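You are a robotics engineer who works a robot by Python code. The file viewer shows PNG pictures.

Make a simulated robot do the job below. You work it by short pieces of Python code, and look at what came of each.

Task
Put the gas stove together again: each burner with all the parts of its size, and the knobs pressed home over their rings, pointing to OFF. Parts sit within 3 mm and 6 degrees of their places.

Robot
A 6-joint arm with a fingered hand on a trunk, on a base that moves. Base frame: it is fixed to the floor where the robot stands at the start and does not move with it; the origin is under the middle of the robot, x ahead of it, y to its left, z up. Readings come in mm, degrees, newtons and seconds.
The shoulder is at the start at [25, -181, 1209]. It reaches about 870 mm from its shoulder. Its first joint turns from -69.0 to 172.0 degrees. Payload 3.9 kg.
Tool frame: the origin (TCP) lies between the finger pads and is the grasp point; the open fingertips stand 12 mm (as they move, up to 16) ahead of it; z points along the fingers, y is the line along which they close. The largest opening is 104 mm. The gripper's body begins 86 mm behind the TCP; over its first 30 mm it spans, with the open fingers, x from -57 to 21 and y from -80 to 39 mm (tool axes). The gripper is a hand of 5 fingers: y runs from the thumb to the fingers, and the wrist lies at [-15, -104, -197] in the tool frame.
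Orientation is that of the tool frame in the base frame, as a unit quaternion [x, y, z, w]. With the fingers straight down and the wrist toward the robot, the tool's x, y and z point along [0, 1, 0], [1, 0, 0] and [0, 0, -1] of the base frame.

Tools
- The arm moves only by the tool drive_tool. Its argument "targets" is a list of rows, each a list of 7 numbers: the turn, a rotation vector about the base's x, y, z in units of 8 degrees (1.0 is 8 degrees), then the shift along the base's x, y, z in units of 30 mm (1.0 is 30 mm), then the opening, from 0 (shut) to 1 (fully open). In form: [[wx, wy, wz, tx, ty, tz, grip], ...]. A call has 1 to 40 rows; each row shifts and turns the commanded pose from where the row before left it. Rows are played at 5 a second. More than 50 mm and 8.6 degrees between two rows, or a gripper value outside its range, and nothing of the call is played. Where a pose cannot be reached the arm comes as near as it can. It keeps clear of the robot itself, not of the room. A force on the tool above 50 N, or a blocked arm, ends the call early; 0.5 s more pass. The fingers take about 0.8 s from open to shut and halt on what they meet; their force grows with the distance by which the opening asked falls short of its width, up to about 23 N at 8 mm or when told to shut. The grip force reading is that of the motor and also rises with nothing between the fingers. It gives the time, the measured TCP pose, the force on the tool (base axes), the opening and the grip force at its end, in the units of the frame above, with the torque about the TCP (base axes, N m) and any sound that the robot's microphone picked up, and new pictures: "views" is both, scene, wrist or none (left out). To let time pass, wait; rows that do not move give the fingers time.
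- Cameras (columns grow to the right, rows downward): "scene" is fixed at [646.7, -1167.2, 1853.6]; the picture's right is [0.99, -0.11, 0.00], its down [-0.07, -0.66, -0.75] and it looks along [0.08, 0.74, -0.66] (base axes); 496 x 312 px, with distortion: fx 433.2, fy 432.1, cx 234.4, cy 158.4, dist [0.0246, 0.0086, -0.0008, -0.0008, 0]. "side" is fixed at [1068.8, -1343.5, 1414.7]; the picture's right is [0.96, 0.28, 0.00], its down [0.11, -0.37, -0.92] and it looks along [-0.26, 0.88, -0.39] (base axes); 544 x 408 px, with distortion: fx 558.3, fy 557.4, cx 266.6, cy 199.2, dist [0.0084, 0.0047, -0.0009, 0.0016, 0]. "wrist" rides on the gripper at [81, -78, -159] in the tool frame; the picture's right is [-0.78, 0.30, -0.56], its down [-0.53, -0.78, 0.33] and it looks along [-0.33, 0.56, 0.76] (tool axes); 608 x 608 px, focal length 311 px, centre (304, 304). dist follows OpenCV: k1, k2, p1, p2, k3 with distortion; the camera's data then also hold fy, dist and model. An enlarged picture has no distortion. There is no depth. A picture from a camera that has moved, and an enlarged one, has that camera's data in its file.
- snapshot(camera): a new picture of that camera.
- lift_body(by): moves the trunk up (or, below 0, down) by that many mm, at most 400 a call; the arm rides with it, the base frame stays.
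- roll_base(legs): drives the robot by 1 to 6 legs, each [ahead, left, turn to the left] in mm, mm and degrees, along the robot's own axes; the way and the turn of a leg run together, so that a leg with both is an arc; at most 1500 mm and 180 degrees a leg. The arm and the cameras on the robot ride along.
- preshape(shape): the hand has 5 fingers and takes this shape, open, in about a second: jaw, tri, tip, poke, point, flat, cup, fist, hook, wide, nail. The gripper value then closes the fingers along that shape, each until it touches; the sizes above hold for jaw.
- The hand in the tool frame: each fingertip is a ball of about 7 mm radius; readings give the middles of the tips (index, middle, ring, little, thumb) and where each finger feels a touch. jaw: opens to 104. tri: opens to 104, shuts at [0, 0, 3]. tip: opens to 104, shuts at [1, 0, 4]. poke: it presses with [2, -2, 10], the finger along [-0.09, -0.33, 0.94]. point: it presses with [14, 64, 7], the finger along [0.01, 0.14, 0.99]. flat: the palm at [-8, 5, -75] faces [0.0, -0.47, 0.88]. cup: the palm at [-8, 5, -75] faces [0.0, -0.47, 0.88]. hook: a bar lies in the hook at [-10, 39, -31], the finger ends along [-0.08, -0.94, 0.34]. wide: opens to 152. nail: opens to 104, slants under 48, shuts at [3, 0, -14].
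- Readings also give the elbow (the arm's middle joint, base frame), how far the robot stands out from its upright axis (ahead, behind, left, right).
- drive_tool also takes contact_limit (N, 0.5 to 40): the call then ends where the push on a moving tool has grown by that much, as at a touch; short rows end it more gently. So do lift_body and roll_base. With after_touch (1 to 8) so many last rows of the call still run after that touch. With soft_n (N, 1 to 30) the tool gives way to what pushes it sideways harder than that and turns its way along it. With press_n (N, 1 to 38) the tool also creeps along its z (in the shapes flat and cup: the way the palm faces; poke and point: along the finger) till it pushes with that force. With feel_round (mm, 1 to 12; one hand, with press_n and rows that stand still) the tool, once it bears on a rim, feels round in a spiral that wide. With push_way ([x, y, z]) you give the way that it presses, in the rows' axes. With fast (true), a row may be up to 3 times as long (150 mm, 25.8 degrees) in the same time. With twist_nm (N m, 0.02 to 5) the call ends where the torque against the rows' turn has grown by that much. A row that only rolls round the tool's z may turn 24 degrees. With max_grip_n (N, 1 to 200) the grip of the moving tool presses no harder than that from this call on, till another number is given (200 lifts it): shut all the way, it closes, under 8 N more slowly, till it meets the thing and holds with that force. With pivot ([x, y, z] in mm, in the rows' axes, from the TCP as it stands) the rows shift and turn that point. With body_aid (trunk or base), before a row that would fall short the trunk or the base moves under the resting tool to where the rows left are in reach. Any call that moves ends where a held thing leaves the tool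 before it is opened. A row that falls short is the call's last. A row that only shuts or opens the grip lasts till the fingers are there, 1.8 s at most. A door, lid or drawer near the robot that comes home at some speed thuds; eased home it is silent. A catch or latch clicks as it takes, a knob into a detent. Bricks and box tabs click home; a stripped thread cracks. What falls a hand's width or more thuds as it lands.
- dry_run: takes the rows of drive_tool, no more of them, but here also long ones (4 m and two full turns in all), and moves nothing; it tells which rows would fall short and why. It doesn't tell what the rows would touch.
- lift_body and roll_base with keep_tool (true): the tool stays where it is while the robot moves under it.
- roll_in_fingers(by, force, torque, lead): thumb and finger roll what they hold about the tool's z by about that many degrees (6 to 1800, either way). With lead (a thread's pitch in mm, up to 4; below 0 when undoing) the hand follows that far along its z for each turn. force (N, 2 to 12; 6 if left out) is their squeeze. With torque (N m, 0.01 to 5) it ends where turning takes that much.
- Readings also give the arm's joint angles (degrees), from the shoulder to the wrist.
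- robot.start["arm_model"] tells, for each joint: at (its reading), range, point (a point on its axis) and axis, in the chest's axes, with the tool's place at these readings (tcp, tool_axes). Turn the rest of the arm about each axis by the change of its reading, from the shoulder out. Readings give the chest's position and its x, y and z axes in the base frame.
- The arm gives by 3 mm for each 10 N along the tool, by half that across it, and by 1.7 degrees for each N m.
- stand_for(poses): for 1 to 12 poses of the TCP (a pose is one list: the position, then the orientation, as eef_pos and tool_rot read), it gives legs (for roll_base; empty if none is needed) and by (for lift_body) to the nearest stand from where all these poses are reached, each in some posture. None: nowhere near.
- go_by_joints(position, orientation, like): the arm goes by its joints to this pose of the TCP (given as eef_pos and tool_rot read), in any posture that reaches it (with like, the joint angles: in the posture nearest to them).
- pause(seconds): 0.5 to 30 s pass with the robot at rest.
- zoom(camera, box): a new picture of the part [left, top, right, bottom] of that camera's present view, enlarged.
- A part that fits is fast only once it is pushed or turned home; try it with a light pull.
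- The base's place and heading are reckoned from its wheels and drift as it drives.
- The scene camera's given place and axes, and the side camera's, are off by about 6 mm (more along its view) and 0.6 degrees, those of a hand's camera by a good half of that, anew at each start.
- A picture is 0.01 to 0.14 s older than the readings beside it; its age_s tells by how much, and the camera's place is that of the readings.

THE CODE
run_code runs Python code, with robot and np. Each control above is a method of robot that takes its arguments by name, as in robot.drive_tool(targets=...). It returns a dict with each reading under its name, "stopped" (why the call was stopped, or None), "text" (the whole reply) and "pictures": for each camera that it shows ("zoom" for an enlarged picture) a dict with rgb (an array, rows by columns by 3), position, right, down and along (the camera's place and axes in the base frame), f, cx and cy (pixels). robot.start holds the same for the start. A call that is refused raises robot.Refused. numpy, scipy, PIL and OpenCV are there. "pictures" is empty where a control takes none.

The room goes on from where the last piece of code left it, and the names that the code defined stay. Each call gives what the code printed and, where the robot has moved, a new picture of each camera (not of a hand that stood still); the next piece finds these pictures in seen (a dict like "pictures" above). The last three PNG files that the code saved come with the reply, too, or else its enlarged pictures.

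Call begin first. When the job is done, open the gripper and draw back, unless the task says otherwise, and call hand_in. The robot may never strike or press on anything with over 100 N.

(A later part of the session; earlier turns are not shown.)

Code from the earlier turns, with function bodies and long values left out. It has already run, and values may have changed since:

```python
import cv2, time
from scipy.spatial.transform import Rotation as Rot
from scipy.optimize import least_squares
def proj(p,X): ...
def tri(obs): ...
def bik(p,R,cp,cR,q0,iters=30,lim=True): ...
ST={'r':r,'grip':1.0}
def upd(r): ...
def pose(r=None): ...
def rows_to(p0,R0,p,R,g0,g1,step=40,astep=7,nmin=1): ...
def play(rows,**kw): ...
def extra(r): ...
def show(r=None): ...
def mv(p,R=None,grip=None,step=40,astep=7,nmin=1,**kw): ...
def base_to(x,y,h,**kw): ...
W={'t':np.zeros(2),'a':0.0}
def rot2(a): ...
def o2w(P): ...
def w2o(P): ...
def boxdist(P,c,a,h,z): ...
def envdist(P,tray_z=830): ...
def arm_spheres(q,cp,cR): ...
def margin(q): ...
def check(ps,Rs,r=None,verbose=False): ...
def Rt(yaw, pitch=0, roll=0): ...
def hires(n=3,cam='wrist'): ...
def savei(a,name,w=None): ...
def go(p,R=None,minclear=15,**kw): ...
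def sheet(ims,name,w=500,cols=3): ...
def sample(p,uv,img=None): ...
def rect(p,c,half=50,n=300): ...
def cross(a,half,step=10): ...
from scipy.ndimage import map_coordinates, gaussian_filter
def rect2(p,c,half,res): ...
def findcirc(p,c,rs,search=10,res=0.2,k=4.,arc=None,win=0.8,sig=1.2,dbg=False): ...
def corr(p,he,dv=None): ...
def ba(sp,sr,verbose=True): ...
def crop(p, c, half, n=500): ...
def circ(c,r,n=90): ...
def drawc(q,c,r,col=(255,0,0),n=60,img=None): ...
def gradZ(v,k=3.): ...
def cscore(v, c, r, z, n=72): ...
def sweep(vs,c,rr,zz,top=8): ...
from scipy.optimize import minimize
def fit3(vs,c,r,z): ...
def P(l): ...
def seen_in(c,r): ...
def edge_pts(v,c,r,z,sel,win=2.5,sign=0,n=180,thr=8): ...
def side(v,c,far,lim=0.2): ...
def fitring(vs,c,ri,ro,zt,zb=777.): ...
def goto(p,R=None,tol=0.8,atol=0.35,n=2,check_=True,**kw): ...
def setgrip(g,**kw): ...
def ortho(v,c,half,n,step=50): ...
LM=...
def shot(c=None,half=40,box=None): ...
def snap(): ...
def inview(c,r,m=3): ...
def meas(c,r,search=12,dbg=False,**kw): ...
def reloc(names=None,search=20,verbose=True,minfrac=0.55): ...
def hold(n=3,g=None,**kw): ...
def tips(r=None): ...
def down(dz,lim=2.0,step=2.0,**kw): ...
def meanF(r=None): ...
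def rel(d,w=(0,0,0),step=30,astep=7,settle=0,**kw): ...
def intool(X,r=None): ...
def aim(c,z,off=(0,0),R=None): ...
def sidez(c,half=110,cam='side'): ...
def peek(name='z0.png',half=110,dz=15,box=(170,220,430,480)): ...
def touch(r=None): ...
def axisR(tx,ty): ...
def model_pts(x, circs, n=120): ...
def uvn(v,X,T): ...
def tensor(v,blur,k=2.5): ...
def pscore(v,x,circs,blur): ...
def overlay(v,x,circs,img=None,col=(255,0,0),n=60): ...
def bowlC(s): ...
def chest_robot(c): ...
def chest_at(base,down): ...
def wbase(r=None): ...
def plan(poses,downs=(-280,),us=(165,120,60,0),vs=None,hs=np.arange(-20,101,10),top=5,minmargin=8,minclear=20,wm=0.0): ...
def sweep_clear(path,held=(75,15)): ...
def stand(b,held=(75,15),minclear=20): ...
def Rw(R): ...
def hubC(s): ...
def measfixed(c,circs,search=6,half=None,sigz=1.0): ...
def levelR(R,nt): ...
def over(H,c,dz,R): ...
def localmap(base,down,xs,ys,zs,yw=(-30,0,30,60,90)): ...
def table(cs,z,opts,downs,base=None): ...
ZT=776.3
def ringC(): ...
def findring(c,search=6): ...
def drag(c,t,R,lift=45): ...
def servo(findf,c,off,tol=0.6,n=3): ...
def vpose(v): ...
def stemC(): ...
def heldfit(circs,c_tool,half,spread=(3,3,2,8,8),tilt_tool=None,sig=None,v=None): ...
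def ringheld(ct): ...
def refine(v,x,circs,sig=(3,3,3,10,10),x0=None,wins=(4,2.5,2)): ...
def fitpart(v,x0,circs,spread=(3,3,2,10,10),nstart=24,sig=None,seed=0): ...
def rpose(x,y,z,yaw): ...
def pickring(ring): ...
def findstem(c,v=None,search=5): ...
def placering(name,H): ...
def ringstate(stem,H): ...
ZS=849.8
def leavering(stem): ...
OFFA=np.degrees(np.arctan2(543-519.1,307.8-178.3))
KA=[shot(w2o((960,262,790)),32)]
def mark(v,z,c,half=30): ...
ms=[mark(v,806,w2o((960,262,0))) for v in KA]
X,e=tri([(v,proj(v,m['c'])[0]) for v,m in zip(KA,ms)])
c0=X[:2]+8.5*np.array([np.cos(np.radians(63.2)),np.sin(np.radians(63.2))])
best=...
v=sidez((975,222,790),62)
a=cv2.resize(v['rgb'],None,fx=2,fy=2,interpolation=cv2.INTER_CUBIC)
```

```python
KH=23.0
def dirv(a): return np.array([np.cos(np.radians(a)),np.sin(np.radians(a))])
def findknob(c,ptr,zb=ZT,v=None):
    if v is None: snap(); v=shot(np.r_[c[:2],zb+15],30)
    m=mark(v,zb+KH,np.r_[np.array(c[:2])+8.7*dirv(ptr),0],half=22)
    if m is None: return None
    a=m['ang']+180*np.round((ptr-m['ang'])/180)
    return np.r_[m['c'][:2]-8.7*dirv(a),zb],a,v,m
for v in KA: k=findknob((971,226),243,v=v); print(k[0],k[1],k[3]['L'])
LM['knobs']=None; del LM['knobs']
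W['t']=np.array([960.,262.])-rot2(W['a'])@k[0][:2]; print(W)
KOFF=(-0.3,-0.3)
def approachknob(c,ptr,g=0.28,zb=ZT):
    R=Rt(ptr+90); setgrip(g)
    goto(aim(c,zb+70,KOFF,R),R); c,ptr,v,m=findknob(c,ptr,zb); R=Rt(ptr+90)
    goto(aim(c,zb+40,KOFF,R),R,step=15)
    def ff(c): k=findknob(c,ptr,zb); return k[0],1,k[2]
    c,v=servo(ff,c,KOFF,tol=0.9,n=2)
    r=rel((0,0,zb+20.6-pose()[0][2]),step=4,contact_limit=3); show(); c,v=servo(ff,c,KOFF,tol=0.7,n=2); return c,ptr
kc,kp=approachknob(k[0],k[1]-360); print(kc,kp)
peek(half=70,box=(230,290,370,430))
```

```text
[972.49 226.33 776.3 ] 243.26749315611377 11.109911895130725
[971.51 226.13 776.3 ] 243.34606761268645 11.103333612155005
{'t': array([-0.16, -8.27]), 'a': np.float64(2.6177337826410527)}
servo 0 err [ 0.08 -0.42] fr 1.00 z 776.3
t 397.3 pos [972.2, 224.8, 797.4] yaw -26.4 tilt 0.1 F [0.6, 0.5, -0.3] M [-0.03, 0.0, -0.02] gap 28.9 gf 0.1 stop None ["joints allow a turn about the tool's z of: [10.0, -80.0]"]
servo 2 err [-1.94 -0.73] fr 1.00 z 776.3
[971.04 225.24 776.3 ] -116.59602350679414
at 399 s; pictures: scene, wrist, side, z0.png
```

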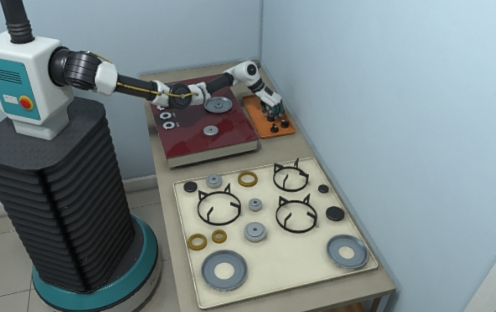

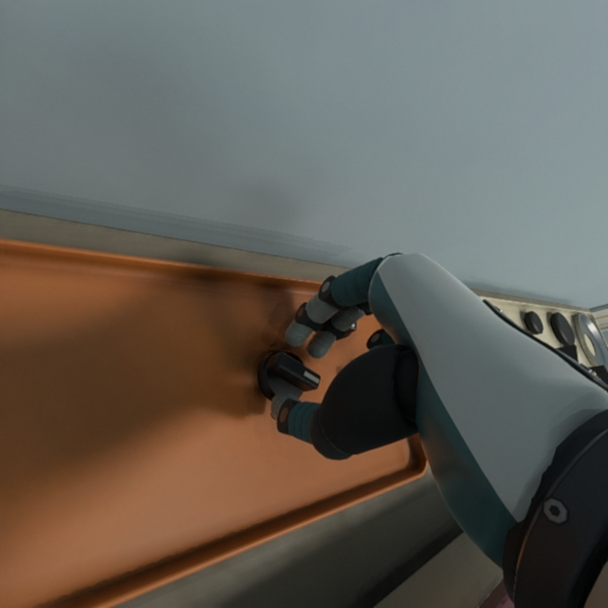

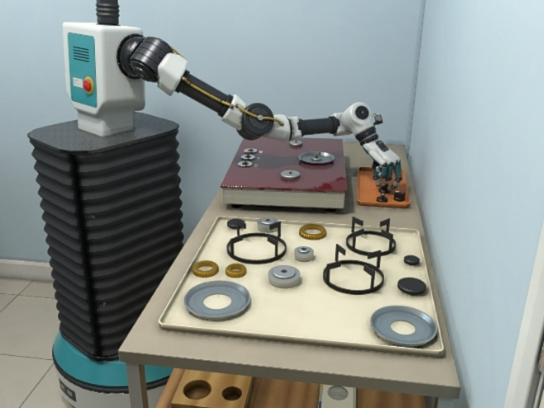

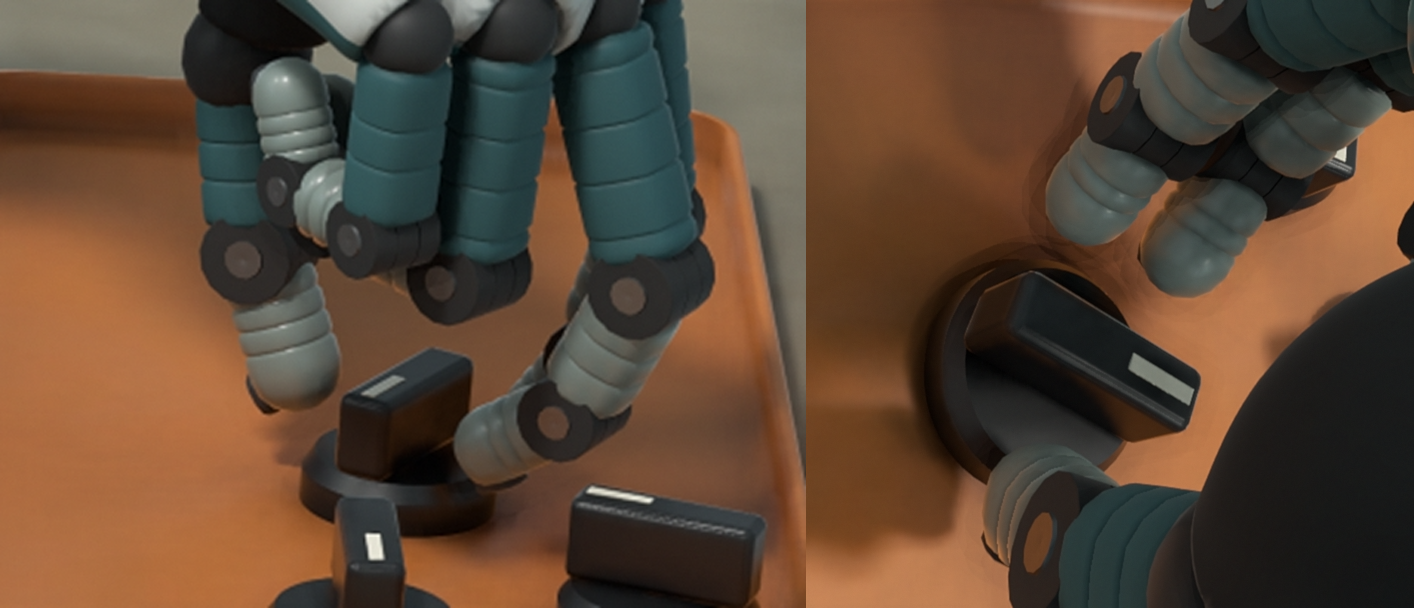

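```python
def servo(findf,c,off,tol=0.6,n=3):
    for i in range(n+1):
        x,fr,v=findf(c); c=x[:3]; p,R=vpose(v); e=((c-p)@R)[:2]-np.array(off)
        if np.linalg.norm(e)<tol or i==n: break
        d=R@np.r_[e,0]; d[2]=0; rel(d*0.9)
    print('servo',i,'err',e,'fr %.2f'%fr,'z %.1f'%c[2]); return c,v
def ff(c): k=findknob(c,kp); return k[0],1,k[2]
kc,v=servo(ff,kc,KOFF,tol=1.0,n=1)
def knobC(): return [(17,5.7),(15,8.7)]
def heldknob(zt=20.6,v=None):
    if v is None: p,R=vpose(snap()); v=shot(p+R@np.array([0,0,6.]),28)
    p,R=vpose(v)
    # work in the tool frame (x, -y, -z): upright knob
    F=np.diag([1,-1,-1.]); q=dict(v); q['position']=F@((v['position']-p)@R)
    for k_ in ('right','down','along'): q[k_]=F@(v[k_]@R)
    m=mark(q,-zt+KH,np.array([-8.7,0,0]),half=20)
    if m is None: print('no mark'); return None
    a=m['ang']+180*np.round((180-m['ang'])/180); c=m['c'][:2]-8.7*dirv(a)
    ct=np.array([c[0],-c[1],zt]); pt=np.array([np.cos(np.radians(a)),-np.sin(np.radians(a)),0]); pw=R@pt
    x,fr=fitpart(v,np.r_[p+R@ct,0,0],knobC(),spread=(2,2,.5,.05,.05),sig=(3,3,.2,.05,.05),nstart=12)
    print('knob in hand',ct,'mark angle %.1f L %.2f'%(a,m['L']),'pointer(odom) %.1f'%np.degrees(np.arctan2(pw[1],pw[0])),'skirt',(x[:3]-p)@R,'fr %.2f'%fr)
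    return dict(ct=ct,pt=pt,v=v,x=np.r_[p+R@ct,0,0],cs=(x[:3]-p)@R,nt=np.array([0,0,-1.]))
r=play([[0]*6+[g] for g in (0.2,0.14,0.0,0.0)],max_grip_n=18); show(); print(r['fingertips'])
zt=pose()[0][2]-ZT; print(zt)
H=heldknob()
rel((0,0,10),step=3); rel((0,0,30),step=10); show(); H=heldknob()
a=sidez(o2w(pose()[0])+[0,0,-5],50)['rgb']; savei(np.hstack([cv2.resize(a,(806,608)),overlay(H['v'],H['x'],knobC())]),'z0.png',1100)
```

```text
servo 1 err [ 0.69 -0.2 ] fr 1.00 z 776.3
t 401.5 pos [971.6, 224.1, 796.8] yaw -26.4 tilt 0.2 F [0.1, 0.8, 1.2] M [0.0, -0.03, -0.01] gap 9.5 gf 17.8 stop None ['mean force: [0.07, 0.06, 0.08]', 'touch: [[7.7, 6.5, 3.1], [-9.4, 7.2, 3.0], -, -, [-0.4, -2.8, 2.7]]', "joints allow a turn about the tool's z of: [10.0, -80.0]"]
[[8.0, 10.3, 4.5], [-9.2, 11.1, 2.8], [-24.7, -6.6, -63.2], [-35.2, -7.3, -67.7], [0.4, -8.2, 2.2]]
20.5
knob in hand [-0.88  3.54 20.6 ] mark angle 180.1 L 11.36 pointer(odom) -116.2 skirt [-0.07  2.36 20.61] fr 0.21
t 403.8 pos [971.4, 224.7, 837.9] yaw -26.4 tilt 0.2 F [0.1, 0.3, -1.4] M [0.01, 0.03, 0.01] gap 10.0 gf 18.6 stop None ['touch: [[7.3, 7.7, 3.1], [-8.8, 7.2, 2.0], -, -, [0.6, -3.0, 1.9]]', "joints allow a turn about the tool's z of: [20.0, -90.0]"]
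knob in hand [-1.09  3.47 20.6 ] mark angle 180.5 L 11.31 pointer(odom) -115.9 skirt [-0.48  2.21 20.57] fr 0.23
at 404 s; pictures: scene, wrist, side, z0.png
```

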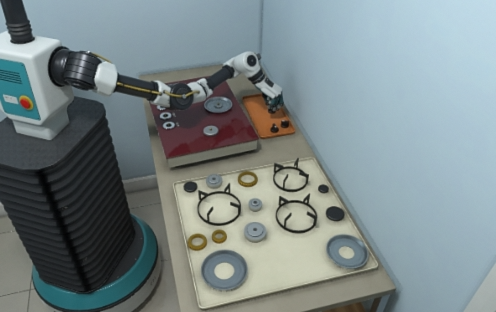

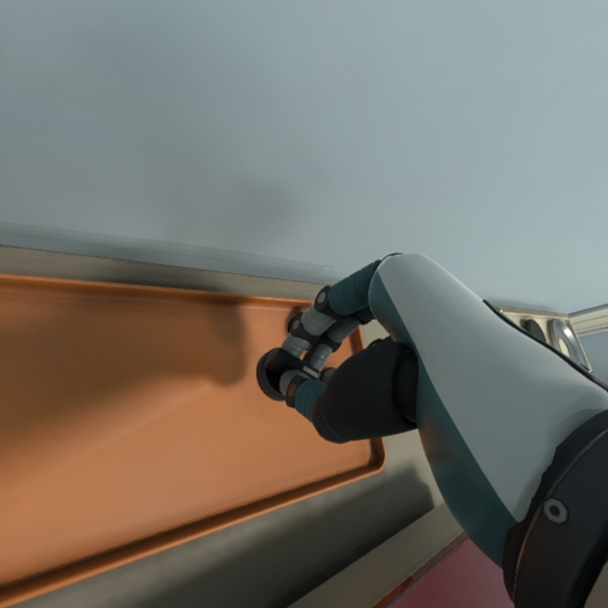

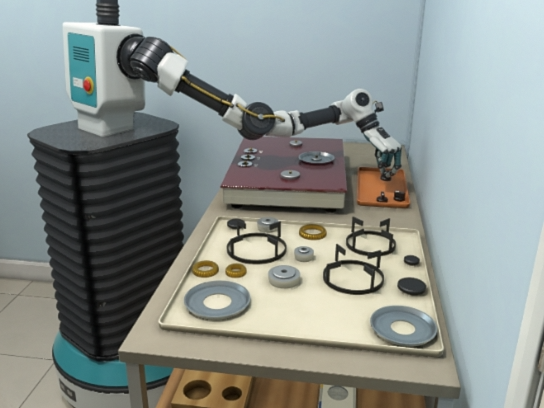

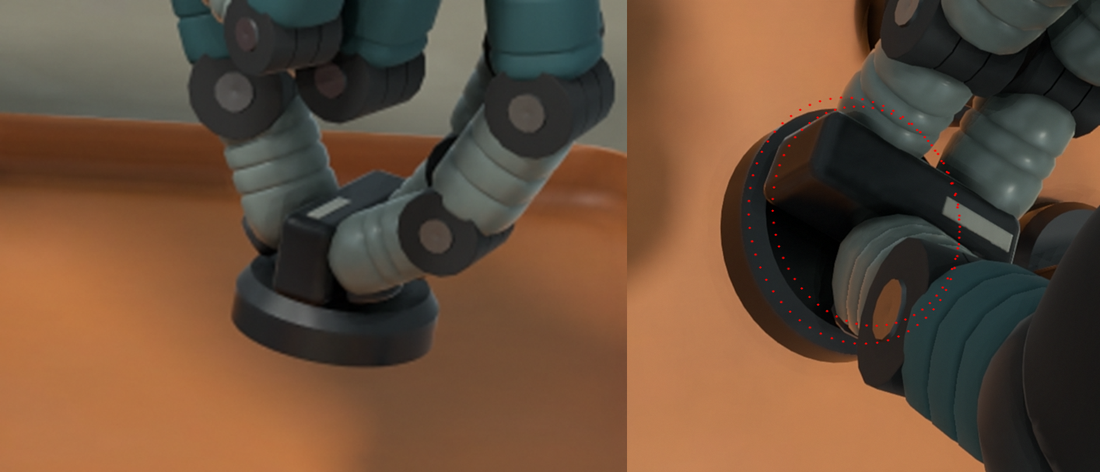

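```python
def seg(a,b,n): a=np.array(a,float); b=np.array(b,float); s=(np.arange(n)+.5)/n; return a+(b-a)*s[:,None],np.tile((b-a)/np.linalg.norm(b-a),(n,1))
def arc(r,z,a0,a1,n): t=np.radians(np.linspace(a0,a1,n)); return np.c_[r*np.cos(t),r*np.sin(t),np.full(n,z)],np.c_[-np.sin(t),np.cos(t),0*t]
def cat(L): return np.vstack([l[0] for l in L]),np.vstack([l[1] for l in L])
def R6(x): return axisR(x[3],x[4])@Rot.from_euler('z',x[5],degrees=True).as_matrix()
def tf(x,Mo): R=R6(x); return Mo[0]@R.T+x[:3],Mo[1]@R.T
def score6(v,x,Mo,blur):
    uv,nn=uvn(v,*tf(x,Mo)); s=sample(v,uv[None],tensor(v,blur))[0]
    return (s[:,0]*(nn[:,0]**2-nn[:,1]**2)+s[:,1]*2*nn[:,0]*nn[:,1]).mean()
def fit6(v,x0,Mo,sp,sig=None,nbest=8,xs=None):
    x0=np.array(x0,float); sp=np.array(sp,float); sig=sp if sig is None else np.array(sig,float); rs=np.random.RandomState(0)
    C=[x0]+([] if xs is None else list(xs))+[x0+sp*rs.uniform(-1,1,6) for i in range(1500)]
    C=sorted(C,key=lambda x:-score6(v,x,Mo,5))[:nbest]; best=None
    for x in C:
        for blur,s in ((5,0.3),(1.2,0.1)):
            o=minimize(lambda y:-score6(v,y,Mo,blur)+0.004*(((y-x0)/sig)**2).sum(),x,method='Nelder-Mead',options=dict(initial_simplex=np.vstack([x,x+np.diag(sp*s)]),xatol=0.05,fatol=2e-3,maxfev=350)); x=o.x
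        if best is None or o.fun<best[0]: best=(o.fun,x)
    x=best[1]
    if 'f32' not in v: v['f32']=gaussian_filter(v['rgb'].astype(np.float32),(0.8,0.8,0))
    for w in (4,2.5,2):
        uv,nn=uvn(v,*tf(x,Mo)); d=np.arange(-w-1,w+1.01,0.25)
        I=sample(v,uv[:,None]+d[None,:,None]*nn[:,None],v['f32']); G=np.sqrt((np.gradient(gaussian_filter(I,(0,2,0)),axis=1)**2).mean(2))*4
        j=G.argmax(1); ii=np.arange(len(j)); ok=(G[ii,j]>1.2)&(j>2)&(j<len(d)-3); E=uv+d[j][:,None]*nn
        def e(y): return ((proj(v,tf(y,Mo)[0])-E)*nn).sum(1)[ok]
        def f(y): r_=e(y); return np.r_[np.sign(r_)*np.sqrt(np.log1p((r_/0.8)**2))*0.3,(y-x0)/sig]
        x=least_squares(f,x).x
    return x,(np.abs(e(x))<1).sum()/len(uv)
def overlay6(v,x,Mo,img=None,col=(255,0,0)):
    img=v['rgb'].copy() if img is None else img
    for u in proj(v,tf(x,Mo)[0][::2]): cv2.circle(img,(int(round((u[0]-0.5)*16)),int(round((u[1]-0.5)*16))),16,col,-1,cv2.LINE_AA,4)
    return img
MK=[seg((3.15,s*1.25,KH),(14.25,s*1.25,KH),24) for s in (1,-1)]+[seg((e_,-1.1,KH),(e_,1.1,KH),12) for e_ in (3.15,14.25)]
# knob frame: x = pointer = -tool x, y = tool y ; the camera lies toward 222 degrees
KNOBH=cat(MK+[arc(17,0,178,275,50),arc(17,5.7,125,160,14),arc(17,5.7,160,280,24),arc(15,8.7,170,280,24)])
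def heldknob(H=None,zt=20.6,v=None):
    if v is None: p,R=vpose(snap()); v=shot(p+R@np.array([0,0,6.]),28)
    p,R=vpose(v); ct=np.array([0,1,zt]) if H is None else H['ct']; nt=np.array([0,0.07,-1]) if H is None else H['nt']; nz=R@nt; pw=R@np.array([-1,0,0.])
    x0=np.r_[p+R@np.array([ct[0],ct[1],zt]),np.degrees([-np.arcsin(nz[1]),np.arcsin(nz[0])]),np.degrees(np.arctan2(pw[1],pw[0]))]
    s=1 if H is None else 0.5
    x,fr=fit6(v,x0,KNOBH,np.array([2.5,2.5,.8,8,8,4])*s,sig=(4,4,.4,10,10,5)); Rk=R6(x)
    o=dict(x=x,ct=(x[:3]-p)@R,nt=R.T@Rk[:,2],pt=R.T@Rk[:,0],v=v,fr=fr,Rk=R.T@Rk)
    print('knob',o['ct'],'n_tool',np.round(o['nt'],3).tolist(),'tilt %.1f %.1f ptr(odom) %.1f fr %.2f'%(*x[3:],fr)); return o
H=heldknob(v=H['v']); savei(overlay6(H['v'],H['x'],KNOBH),'z0.png')
```

```text
knob [-0.32  0.72 20.33] n_tool [-0.003, 0.096, -0.995] tilt 2.7 4.8 ptr(odom) -113.1 fr 0.68
at 404 s; pictures: z0.png
```

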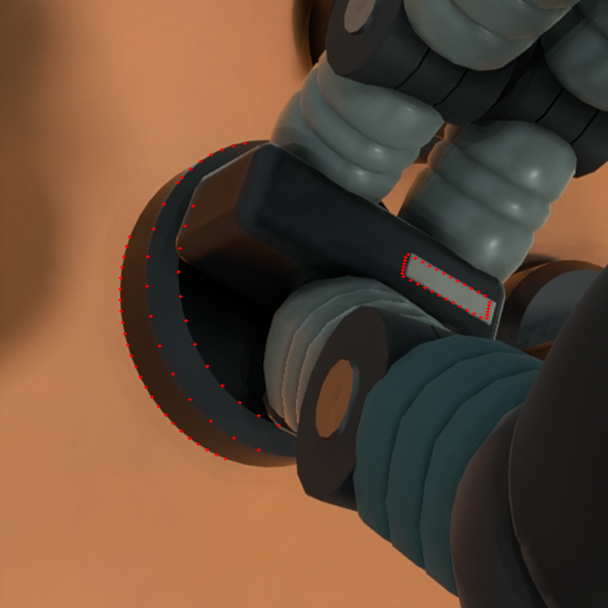

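```python
def skirtM(v,c,ptr):
    a=np.degrees(np.arctan2(v['position'][1]-c[1],v['position'][0]-c[0]))-ptr
    return cat([arc(17,0,a-65,a+65,50),arc(17,5.7,a+100,a+260,50),arc(17,5.7,a-80,a+80,30),arc(15,8.7,a-80,a+80,30)])
rows_=[]
snap(); extra_=[(shot(w2o((957,191,790)),30),w2o((957,191,0)),-85-2.6),(shot(w2o((1006,213,790)),30),w2o((1006,213,0)),165-2.6)]
for v,c,ptr in [(KA[0],(972,226),243.3),(KA[1],(971.5,226),243.3)]:
    Mo=skirtM(v,c,ptr); x,fr=fit6(v,[c[0],c[1],ZT,0,0,ptr],Mo,[2,2,.3,.02,.02,.02],sig=[5,5,.1,.02,.02,.02]); print(x,fr)
    for kh in (22,23,24,25):
        m=mark(v,x[2]+kh,np.r_[x[:2]+8.7*dirv(ptr),0]); d=rot2(ptr).T@(m['c'][:2]-x[:2]); print(kh,d,m['L'],m['Wd'])
    rows_.append(overlay6(v,x,Mo))
savei(np.hstack(rows_),'z0.png',1000)
```

```text
[972.35 226.24 776.29  -0.     0.   243.3 ] 0.5375
22 [8.69 0.33] 11.188136974196157 2.5009284120656683
23 [8.55 0.09] 11.095609818682703 2.4960486019661965
24 [ 8.43 -0.14] 11.046028890198356 2.4989164485200694
25 [ 8.31 -0.39] 11.025342480343703 2.4707655112393003
[971.15 225.9  776.29   0.     0.   243.3 ] 0.75625
22 [8.07 0.53] 11.14913598221409 2.514559280246427
23 [8.33 0.22] 11.102252445895928 2.5082455481204504
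24 [ 8.61 -0.06] 11.066379996571172 2.4965378049353033
25 [ 8.85 -0.36] 11.00937957175312 2.497524848185172
at 404 s; pictures: z0.png
```

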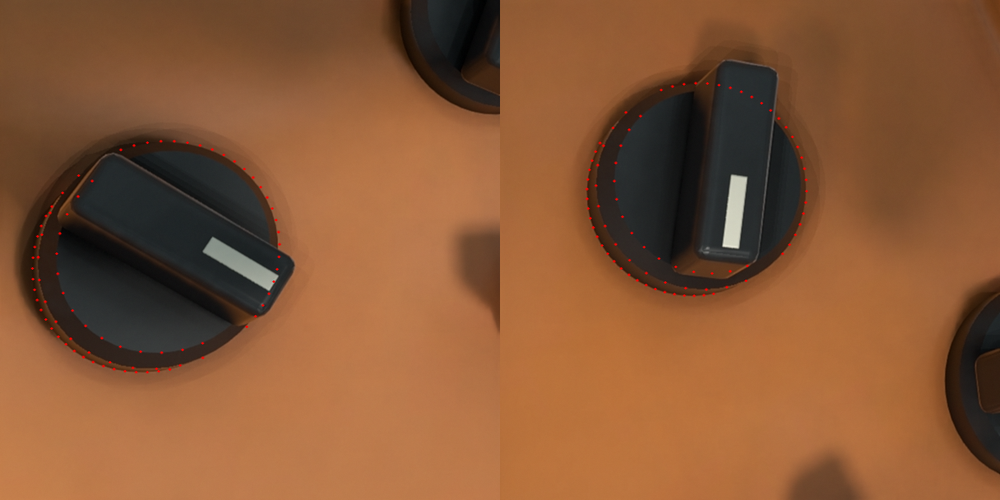

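```python
KH=23.6
def findknob(c,ptr,zb=ZT,v=None):
    if v is None: snap(); v=shot(np.r_[c[:2],zb+15],30)
    m=mark(v,zb+KH,np.r_[np.array(c[:2])+8.5*dirv(ptr),0],half=22)
    if m is None: return None
    a=m['ang']+180*np.round((ptr-m['ang'])/180)
    return np.r_[m['c'][:2]-8.5*dirv(a),zb],a,v,m
MK=[seg((3.2,s*1.25,KH),(13.8,s*1.25,KH),24) for s in (1,-1)]+[seg((e_,-1.1,KH),(e_,1.1,KH),12) for e_ in (2.98,14.02)]
KNOBH=cat(MK+[arc(17,0,178,275,50),arc(17,5.7,125,160,14),arc(17,5.7,160,280,24),arc(15,8.7,170,280,24)])
def heldknob(H=None,zt=20.6,v=None):
    if v is None: p,R=vpose(snap()); v=shot(p+R@np.array([0,0,6.]),28)
    p,R=vpose(v); ct=np.array([0,1,zt]) if H is None else H['ct']; nt=np.array([0,0.07,-1]) if H is None else H['nt']; nz=R@nt; pw=R@np.array([-1,0,0.])
    x0=np.r_[p+R@np.array([ct[0],ct[1],zt]),np.degrees([-np.arcsin(nz[1]),np.arcsin(nz[0])]),np.degrees(np.arctan2(pw[1],pw[0]))]
    xs=[]; m=mark(v,x0[2]+KH,np.r_[x0[:2]+8.5*dirv(x0[5]),0],half=20)
    if m is not None:
        a=m['ang']+180*np.round((x0[5]-m['ang'])/180)
        for tx in np.arange(-9,10,1.):
            for ty in np.arange(-9,10,1.):
                y=np.r_[0,0,0,x0[3]+tx,x0[4]+ty,a]; y[:3]=m['c']-R6(y)@[8.5,0,KH]; xs.append(y)
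    s=1 if H is None else 0.5
    x,fr=fit6(v,x0,KNOBH,np.array([2.5,2.5,.8,8,8,4])*s,sig=(4,4,.4,10,10,5),xs=xs,nbest=5); Rk=R6(x)
    o=dict(x=x,ct=(x[:3]-p)@R,nt=R.T@Rk[:,2],pt=R.T@Rk[:,0],v=v,fr=fr,Rk=R.T@Rk)
    print('knob',o['ct'],'n_tool',np.round(o['nt'],3).tolist(),'tilt %.1f %.1f ptr(odom) %.1f fr %.2f'%(*x[3:],fr)); return o
H=heldknob()
p,R=pose(); goto((p[0]-30,p[1]+40,925),Rw(Rt(20)))
stand((35,-285,80),held=(65,22)); reloc(['hubS','hubM','r1','r2','r3'],search=30); H=heldknob(H)
savei(overlay6(H['v'],H['x'],KNOBH),'z0.png',500)
```

```text
knob [-0.28  0.8  20.4 ] n_tool [-0.011, 0.09, -0.996] tilt 2.9 4.3 ptr(odom) -114.2 fr 0.75
stand [  36.2 -290.5   79.6] u -5 sweep 41 41 None gap 9.9 gf 17.6
reloc ['hubS'] t [-8.14  5.58] a 2.62 res [0.]
knob [-0.83  0.92 20.4 ] n_tool [0.006, 0.082, -0.997] tilt -3.0 3.7 ptr(odom) -56.4 fr 0.82
at 411 s; pictures: scene, wrist, side, z0.png
```

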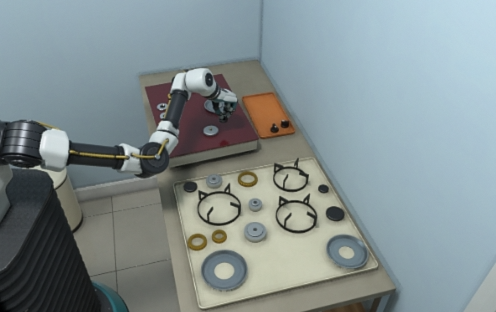

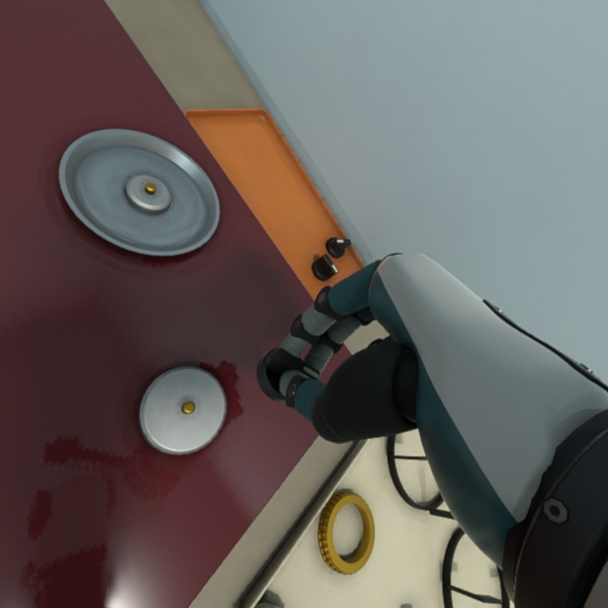

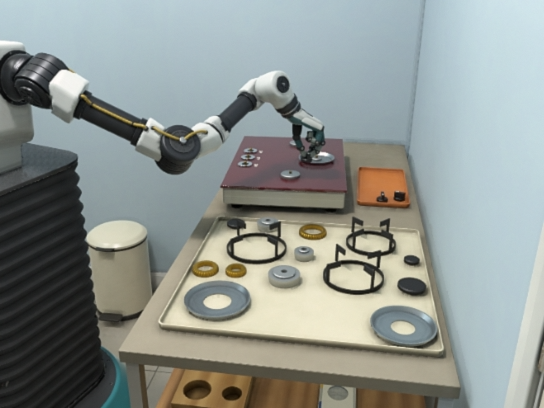

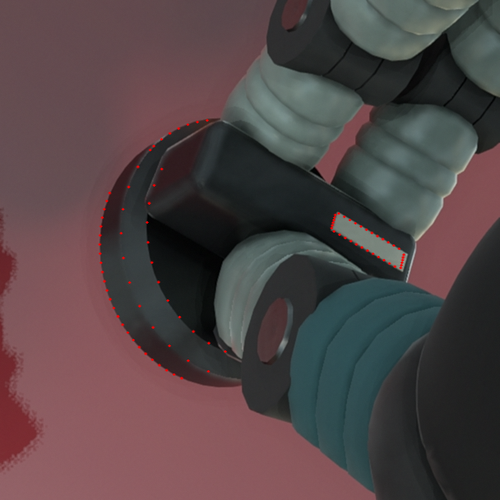

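```python
def knobR(H): return Rot.from_euler('z',OFFA-W['a'],degrees=True).as_matrix()@H['Rk'].T
def findringS(c,v,search=3,sel=None):
    C=ringC() if sel is None else [(r_,z_,sel) for r_,z_ in [(21.3,3.0),(22.1,2.2)]]
    return fitpart(v,np.r_[c[:2],ZS,0,0],C,spread=(search,search,0.7,.05,.05),sig=(6,6,.5,.05,.05),nstart=12)
def hoverknob(name,H):
    c=w2o(np.r_[LM[name][:2],ZS]); R=knobR(H)
    goto(over(H,c+[35,-40,0],45,R),R); reloc(['r1','r2','r3','hubM','hubS'],search=10); c=w2o(np.r_[LM[name][:2],ZS]); R=knobR(H)
    goto(over(H,c+[28,0,0],24,R),R); snap(); v=shot(c+[0,0,4],28)
    xr,fr=findringS(c,v,4); xs_,fs=fitpart(v,np.r_[xr[:3],0,0],stemC(),spread=(2,2,0.1,.05,.05),sig=(4,4,.05,.05,.05)); ro=xs_[:3]-xr[:3]
    print('ring',xr[:3],'%.2f'%fr,'stem-ring',ro,'%.2f'%fs); stem=xs_[:3].copy(); stem[2]=ZS
    H=heldknob(H); R=knobR(H); goto(over(H,stem,22,R),R,n=1); goto(over(H,stem,15,R),R,step=4,n=0,contact_limit=3)
    for i in range(4):
        snap(); v=shot(stem+[0,0,14],30); H=heldknob(H,v=v); a=np.arctan2(v['position'][1]-stem[1],v['position'][0]-stem[0])
        xr,fr=findringS(stem-ro,v,3,lambda th:np.cos(th-a)>-0.2); d=H['x'][:3]-(xr[:3]+ro); print('knob-stem',d,'%.2f'%fr)
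        if np.hypot(*d[:2])<0.6: break
        rel((-d[0]*.9,-d[1]*.9,0))
    savei(overlay6(v,H['x'],KNOBH,overlay(v,xr,ringC()),(0,255,0)),'z0.png',500); return stem,ro,H
stem,ro,H=hoverknob('k3',H); show()
```

```text
reloc ['r1', 'r2', 'r3', 'hubS'] t [-4.7  -0.94] a 3.09 res [0.59 0.54 0.52 0.9 ]
ring [541.41 280.62 850.54] 0.66 stem-ring [ 0.36 -0.49  0.01] 0.43
knob [-1.05  0.77 20.28] n_tool [-0.005, 0.081, -0.997] tilt -0.4 0.7 ptr(odom) 9.0 fr 0.82
knob [-1.    0.7  20.31] n_tool [-0.01, 0.087, -0.996] tilt -0.6 0.5 ptr(odom) 7.5 fr 0.79
knob-stem [ 0.05  0.66 13.94] 0.88
knob [-1.02  0.72 20.32] n_tool [-0.009, 0.086, -0.996] tilt -0.3 0.4 ptr(odom) 7.5 fr 0.78
knob-stem [-0.08  0.19 13.41] 0.95
t 418.8 pos [541.5, 277.7, 884.8] yaw 95.1 tilt 4.6 F [0.2, 0.3, -1.6] M [-0.01, 0.02, 0.01] gap 9.9 gf 17.9 stop None ['touch: [[8.0, 6.1, 3.3], [-9.5, 7.0, 2.6], -, -, [-0.3, -3.0, 1.5]]', "joints allow a turn about the tool's z of: [120.0, -30.0]"]
at 419 s; pictures: scene, wrist, side, z0.png
```

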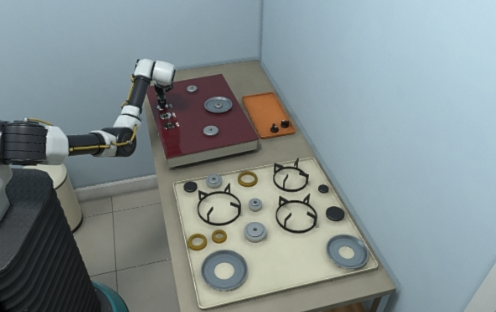

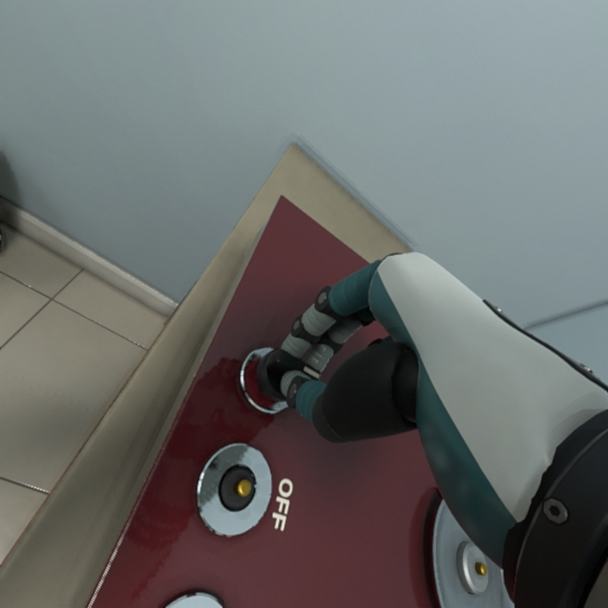

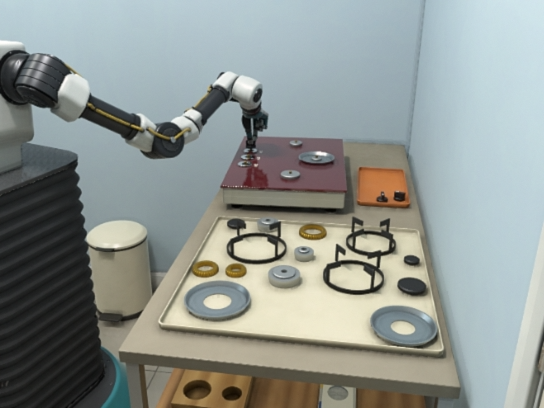

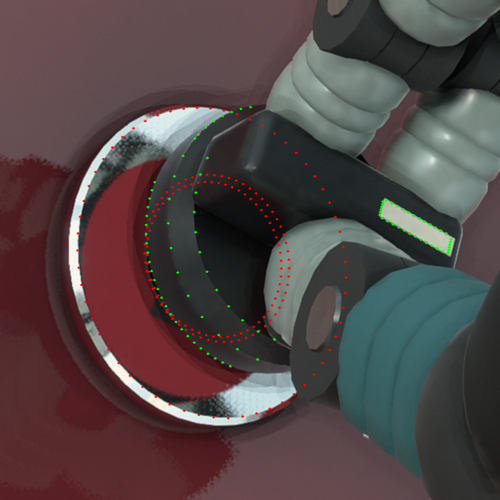

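```python
def knobstate(stem,ro,H,img=True):
    snap(); v=shot(stem+[0,0,12],30); H=heldknob(H,v=v); a=np.arctan2(v['position'][1]-stem[1],v['position'][0]-stem[0])
    xr,fr=findringS(stem-ro,v,3,lambda th:np.cos(th-a)>-0.2); d=H['x'][:3]-(xr[:3]+ro); print('knob-stem',d,'%.2f'%fr)
    if img: savei(overlay6(v,H['x'],KNOBH,overlay(v,xr,ringC()),(0,255,0)),'z0.png',450)
    return H,d
r=down(15,lim=3,step=0.8); show(); r=hold(3); print(meanF(),r['moment']); H,d=knobstate(stem,ro,H)
```

```text
t 422.6 pos [540.5, 280.4, 874.5] yaw 95.1 tilt 4.6 F [-0.2, 2.2, 2.1] M [-0.01, 0.01, -0.01] gap 9.3 gf 17.9 stop stopped in row 16: the force on the tool changed by as much as was asked; the commanded pose now lies on the row's line, as far along as the tool got ['touch: [[7.2, 6.4, 3.2], [-10.3, 7.0, 2.9], -, -, [-1.8, -3.9, 1.6]]', "joints allow a turn about the tool's z of: [120.0, -30.0]", 'heard: snap', "stopped in row 16: the force on the tool changed by as much as was asked; the commanded pose now lies on the row's line, as far along as the tool got"]
[-0.48  2.89  1.11] [-0.05, 0.0, 0.0]
knob [-1.07  0.06 20.32] n_tool [-0.029, 0.106, -0.994] tilt -1.7 1.5 ptr(odom) 10.5 fr 0.86
knob-stem [0.05 0.62 3.42] 0.89
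at 423 s; pictures: scene, wrist, side, z0.png
```

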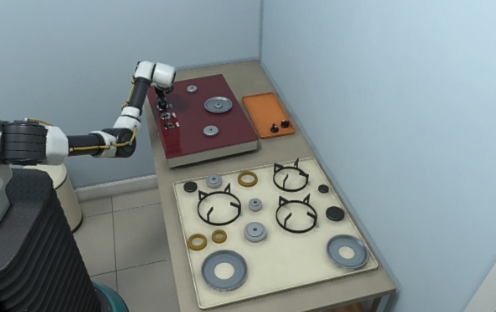

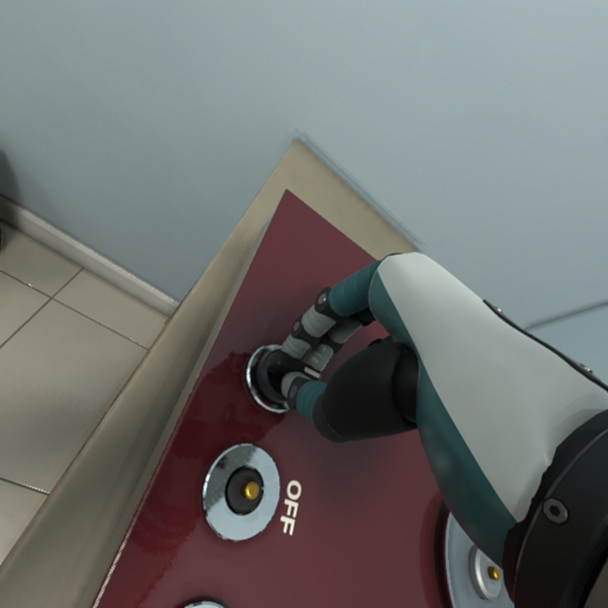

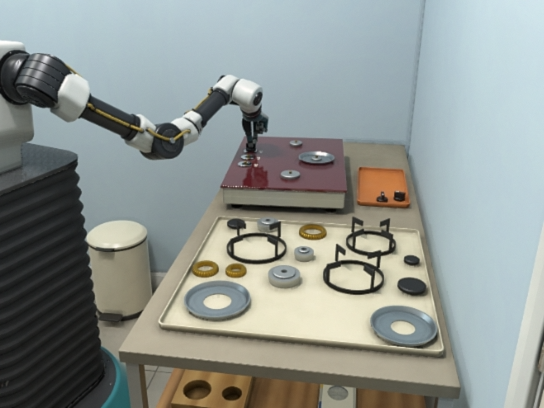

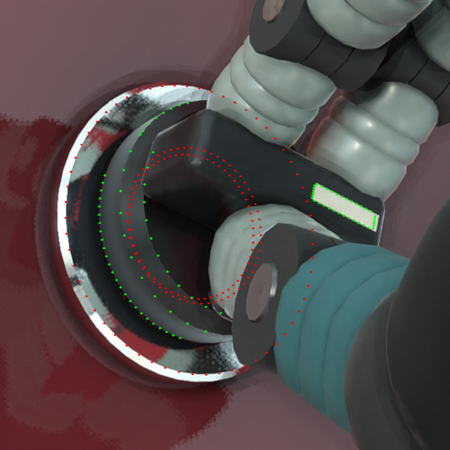

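```python
def heard(r=None): return [l for l in extra(r or ST['r']) if l.startswith('heard')]
def presspull():
    z0=pose()[0][2]; F=meanF(hold(3)); 
    for i in range(8):
        r=rel((0,0,-0.8),settle=4); F=meanF(); print('press',r['eef_pos'][2],F,heard())
        if F[2]>9: break
    rel((0,0,0.8*(i+1)))
    for i in range(6):
        r=rel((0,0,0.7),settle=4); F=meanF(); print('pull',r['eef_pos'][2],F,heard())
        if F[2]<-2.5: break
    rel((0,0,-0.7*(i+1)))
presspull()
def leaveknob(stem):
    setgrip(0.25); hold(2); rel((0,0,25),step=6); rel((15,0,25)); snap()
    v=shot(stem+[8,0,8],42); c,a,v,m=findknob(stem,OFFA-W['a'],ZS+4,v)
    Mo=cat(MK+[skirtM(v,stem,a)]); x,fr=fit6(v,np.r_[c,0,0,a],Mo,[1.5,1.5,1.5,2,2,1],sig=[3,3,3,3,3,1]); xr,fr2=findringS(stem,v,3,lambda th:th>-1)
    print('knob left: pointer(world) %.1f'%(a+W['a']),'fit',x,'%.2f'%fr,'vs ring',x[:3]-xr[:3]); return overlay6(v,x,Mo)
savei(leaveknob(stem),'z0.png',500)
```

```text
press 874.5 [0.38 3.21 0.19] []
press 874.4 [0.82 3.45 1.87] []
press 874.2 [0.   3.15 3.09] []
press 874.3 [0.16 2.72 3.35] []
press 874.1 [0.23 2.37 4.79] []
press 874.1 [-0.09  2.47  4.76] []
press 874.0 [-0.36  2.24  6.05] []
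press 876.2 [-0.49  1.81  7.81] []
pull 875.9 [ 0.55  4.41 -1.39] []
pull 876.0 [ 0.59  5.08 -2.94] []
knob left: pointer(world) 12.1 fit [541.23 280.37 854.85  -0.59   0.21   8.98] 0.85 vs ring [ 0.28 -0.27  5.15]
at 440 s; pictures: scene, wrist, side, z0.png
```

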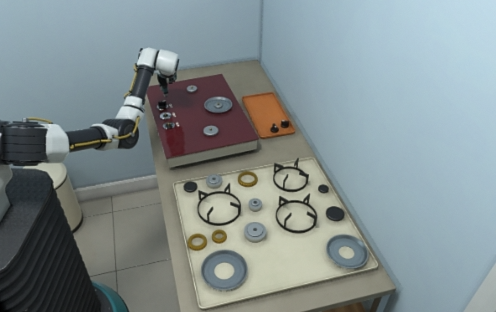

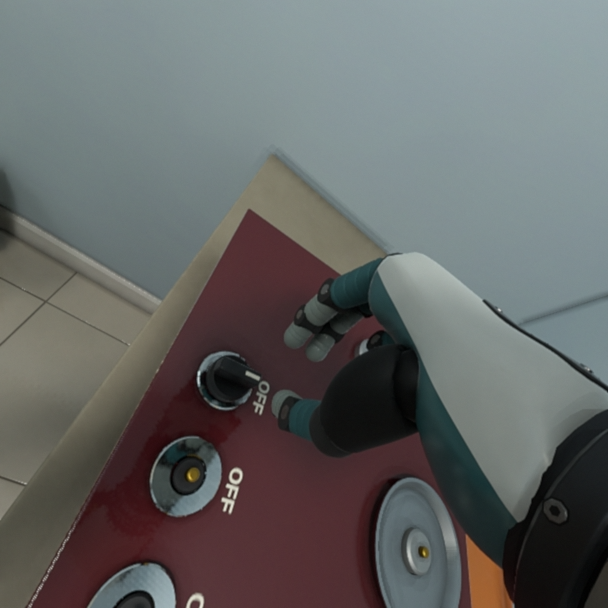

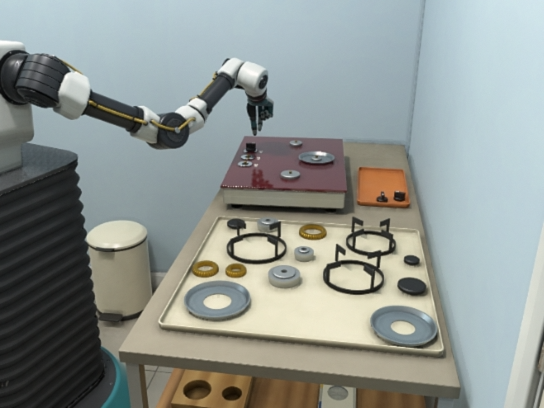

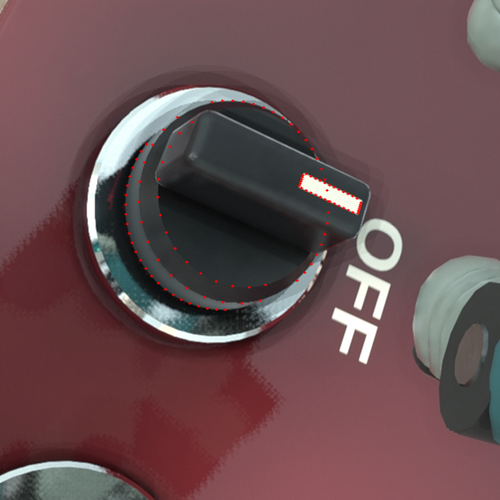

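```python
def rpath(*ps):
    for p in ps: goto(*rpose(*p),n=0)
rel((0,0,25)); goto(*rpose(560,-480,935,-35),n=0); upd(robot.preshape(shape='tip')); ST['grip']=1; setgrip(0.375)
stand((148,70,70),held=(65,12))
goto(w2o((940,240,880)),Rw(Rt(-10)),n=0); snap()
kB=findknob(w2o((957,191,0)),-85-W['a'],v=shot(w2o((957,191,790)),45)); kC=findknob(w2o((1006,213,0)),165-W['a'],v=shot(w2o((1006,213,790)),45)); print(kB and (o2w(kB[0]),kB[1]),kC and (o2w(kC[0]),kC[1]))
r=hold(3); print(r['finger_gap'],r['fingertips'])
v=shot(kC[0],75); savei(ortho(v,np.r_[kC[0][:2],774],75,600,step=20),'z0.png')
```

```text
stand [150.4  73.1  69.8] u 159 sweep 36 36 None gap 40.0 gf 0.0
(array([961.79, 194.14, 776.3 ]), np.float64(-84.3810155400557)) (array([1009.1 ,  218.91,  776.3 ]), np.float64(163.98219253576363))
40.0 [[0.1, 27.2, 3.7], [-8.2, -3.4, -47.2], [-25.4, -7.4, -54.8], [-35.7, -7.8, -62.0], [0.1, -27.6, 2.3]]
at 453 s; pictures: scene, wrist, side, z0.png
```

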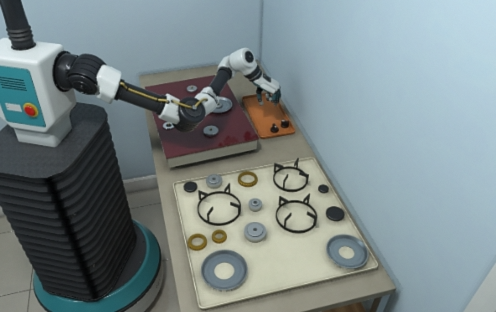

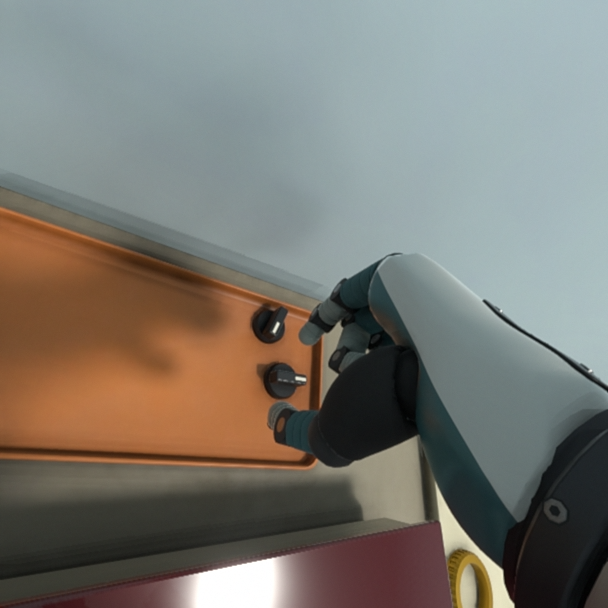

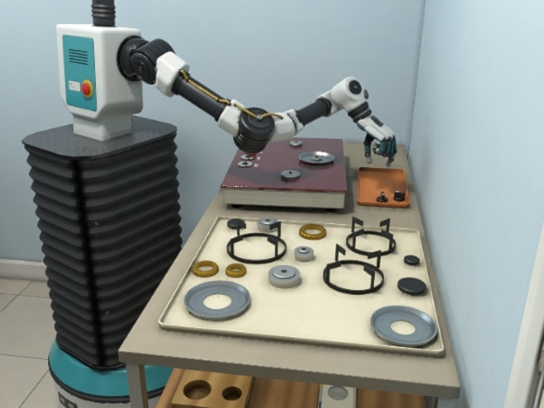

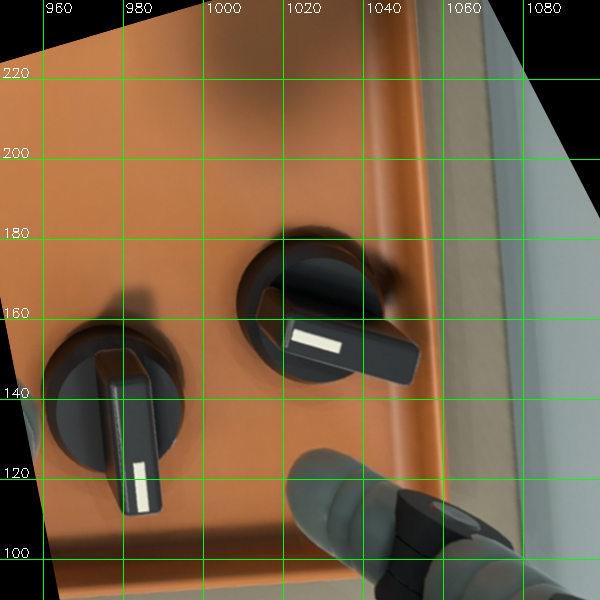

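```python
W['t']=np.array([1006.,213.])-rot2(W['a'])@kC[0][:2]
R=Rt(kC[1]-180,5); ctr=np.array([0.1,-0.2,3.0])
def atp(c,h,R): return np.r_[c[:2],ZT+h]-R@ctr
goto(atp(kC[0]+[-15,0,0],50,R),R); r=goto(atp(kC[0],42,R),R,step=5,contact_limit=3); show()
def ff(c): k=findknob(c,kC[1]); return k[0]+[0,0,18],1,k[2]
c,v=servo(ff,kC[0],(0.1,-0.2),tol=1.0,n=0); p,Rr=vpose(v); d=c-(p+Rr@ctr); print(d)
r=rel((d[0],d[1],0),contact_limit=3); r=rel((0,0,ZT+18.5-(pose()[0]+pose()[1]@ctr)[2]),step=2.5,contact_limit=2.5); show(); print(tips()[[0,4]])
peek(half=70,box=(230,290,370,430))
```

```text
t 457.5 pos [1025.5, 165.7, 822.1] yaw -15.9 tilt 4.9 F [0.7, 0.3, 0.1] M [-0.03, -0.02, 0.0] gap 40.0 gf 0.1 stop None ["joints allow a turn about the tool's z of: [20.0, -70.0]"]
servo 0 err [-1.1  -2.57] fr 1.00 z 794.3
[ -0.93  -0.77 -22.66]
t 460.8 pos [1025.0, 163.9, 797.4] yaw -15.9 tilt 4.9 F [0.0, -1.0, -0.4] M [0.01, 0.0, -0.03] gap 40.0 gf 0.1 stop None ["joints allow a turn about the tool's z of: [20.0, -60.0]"]
[[1051.39  156.47  796.04]
 [ 998.78  171.5   792.75]]
at 461 s; pictures: scene, wrist, side, z0.png
```

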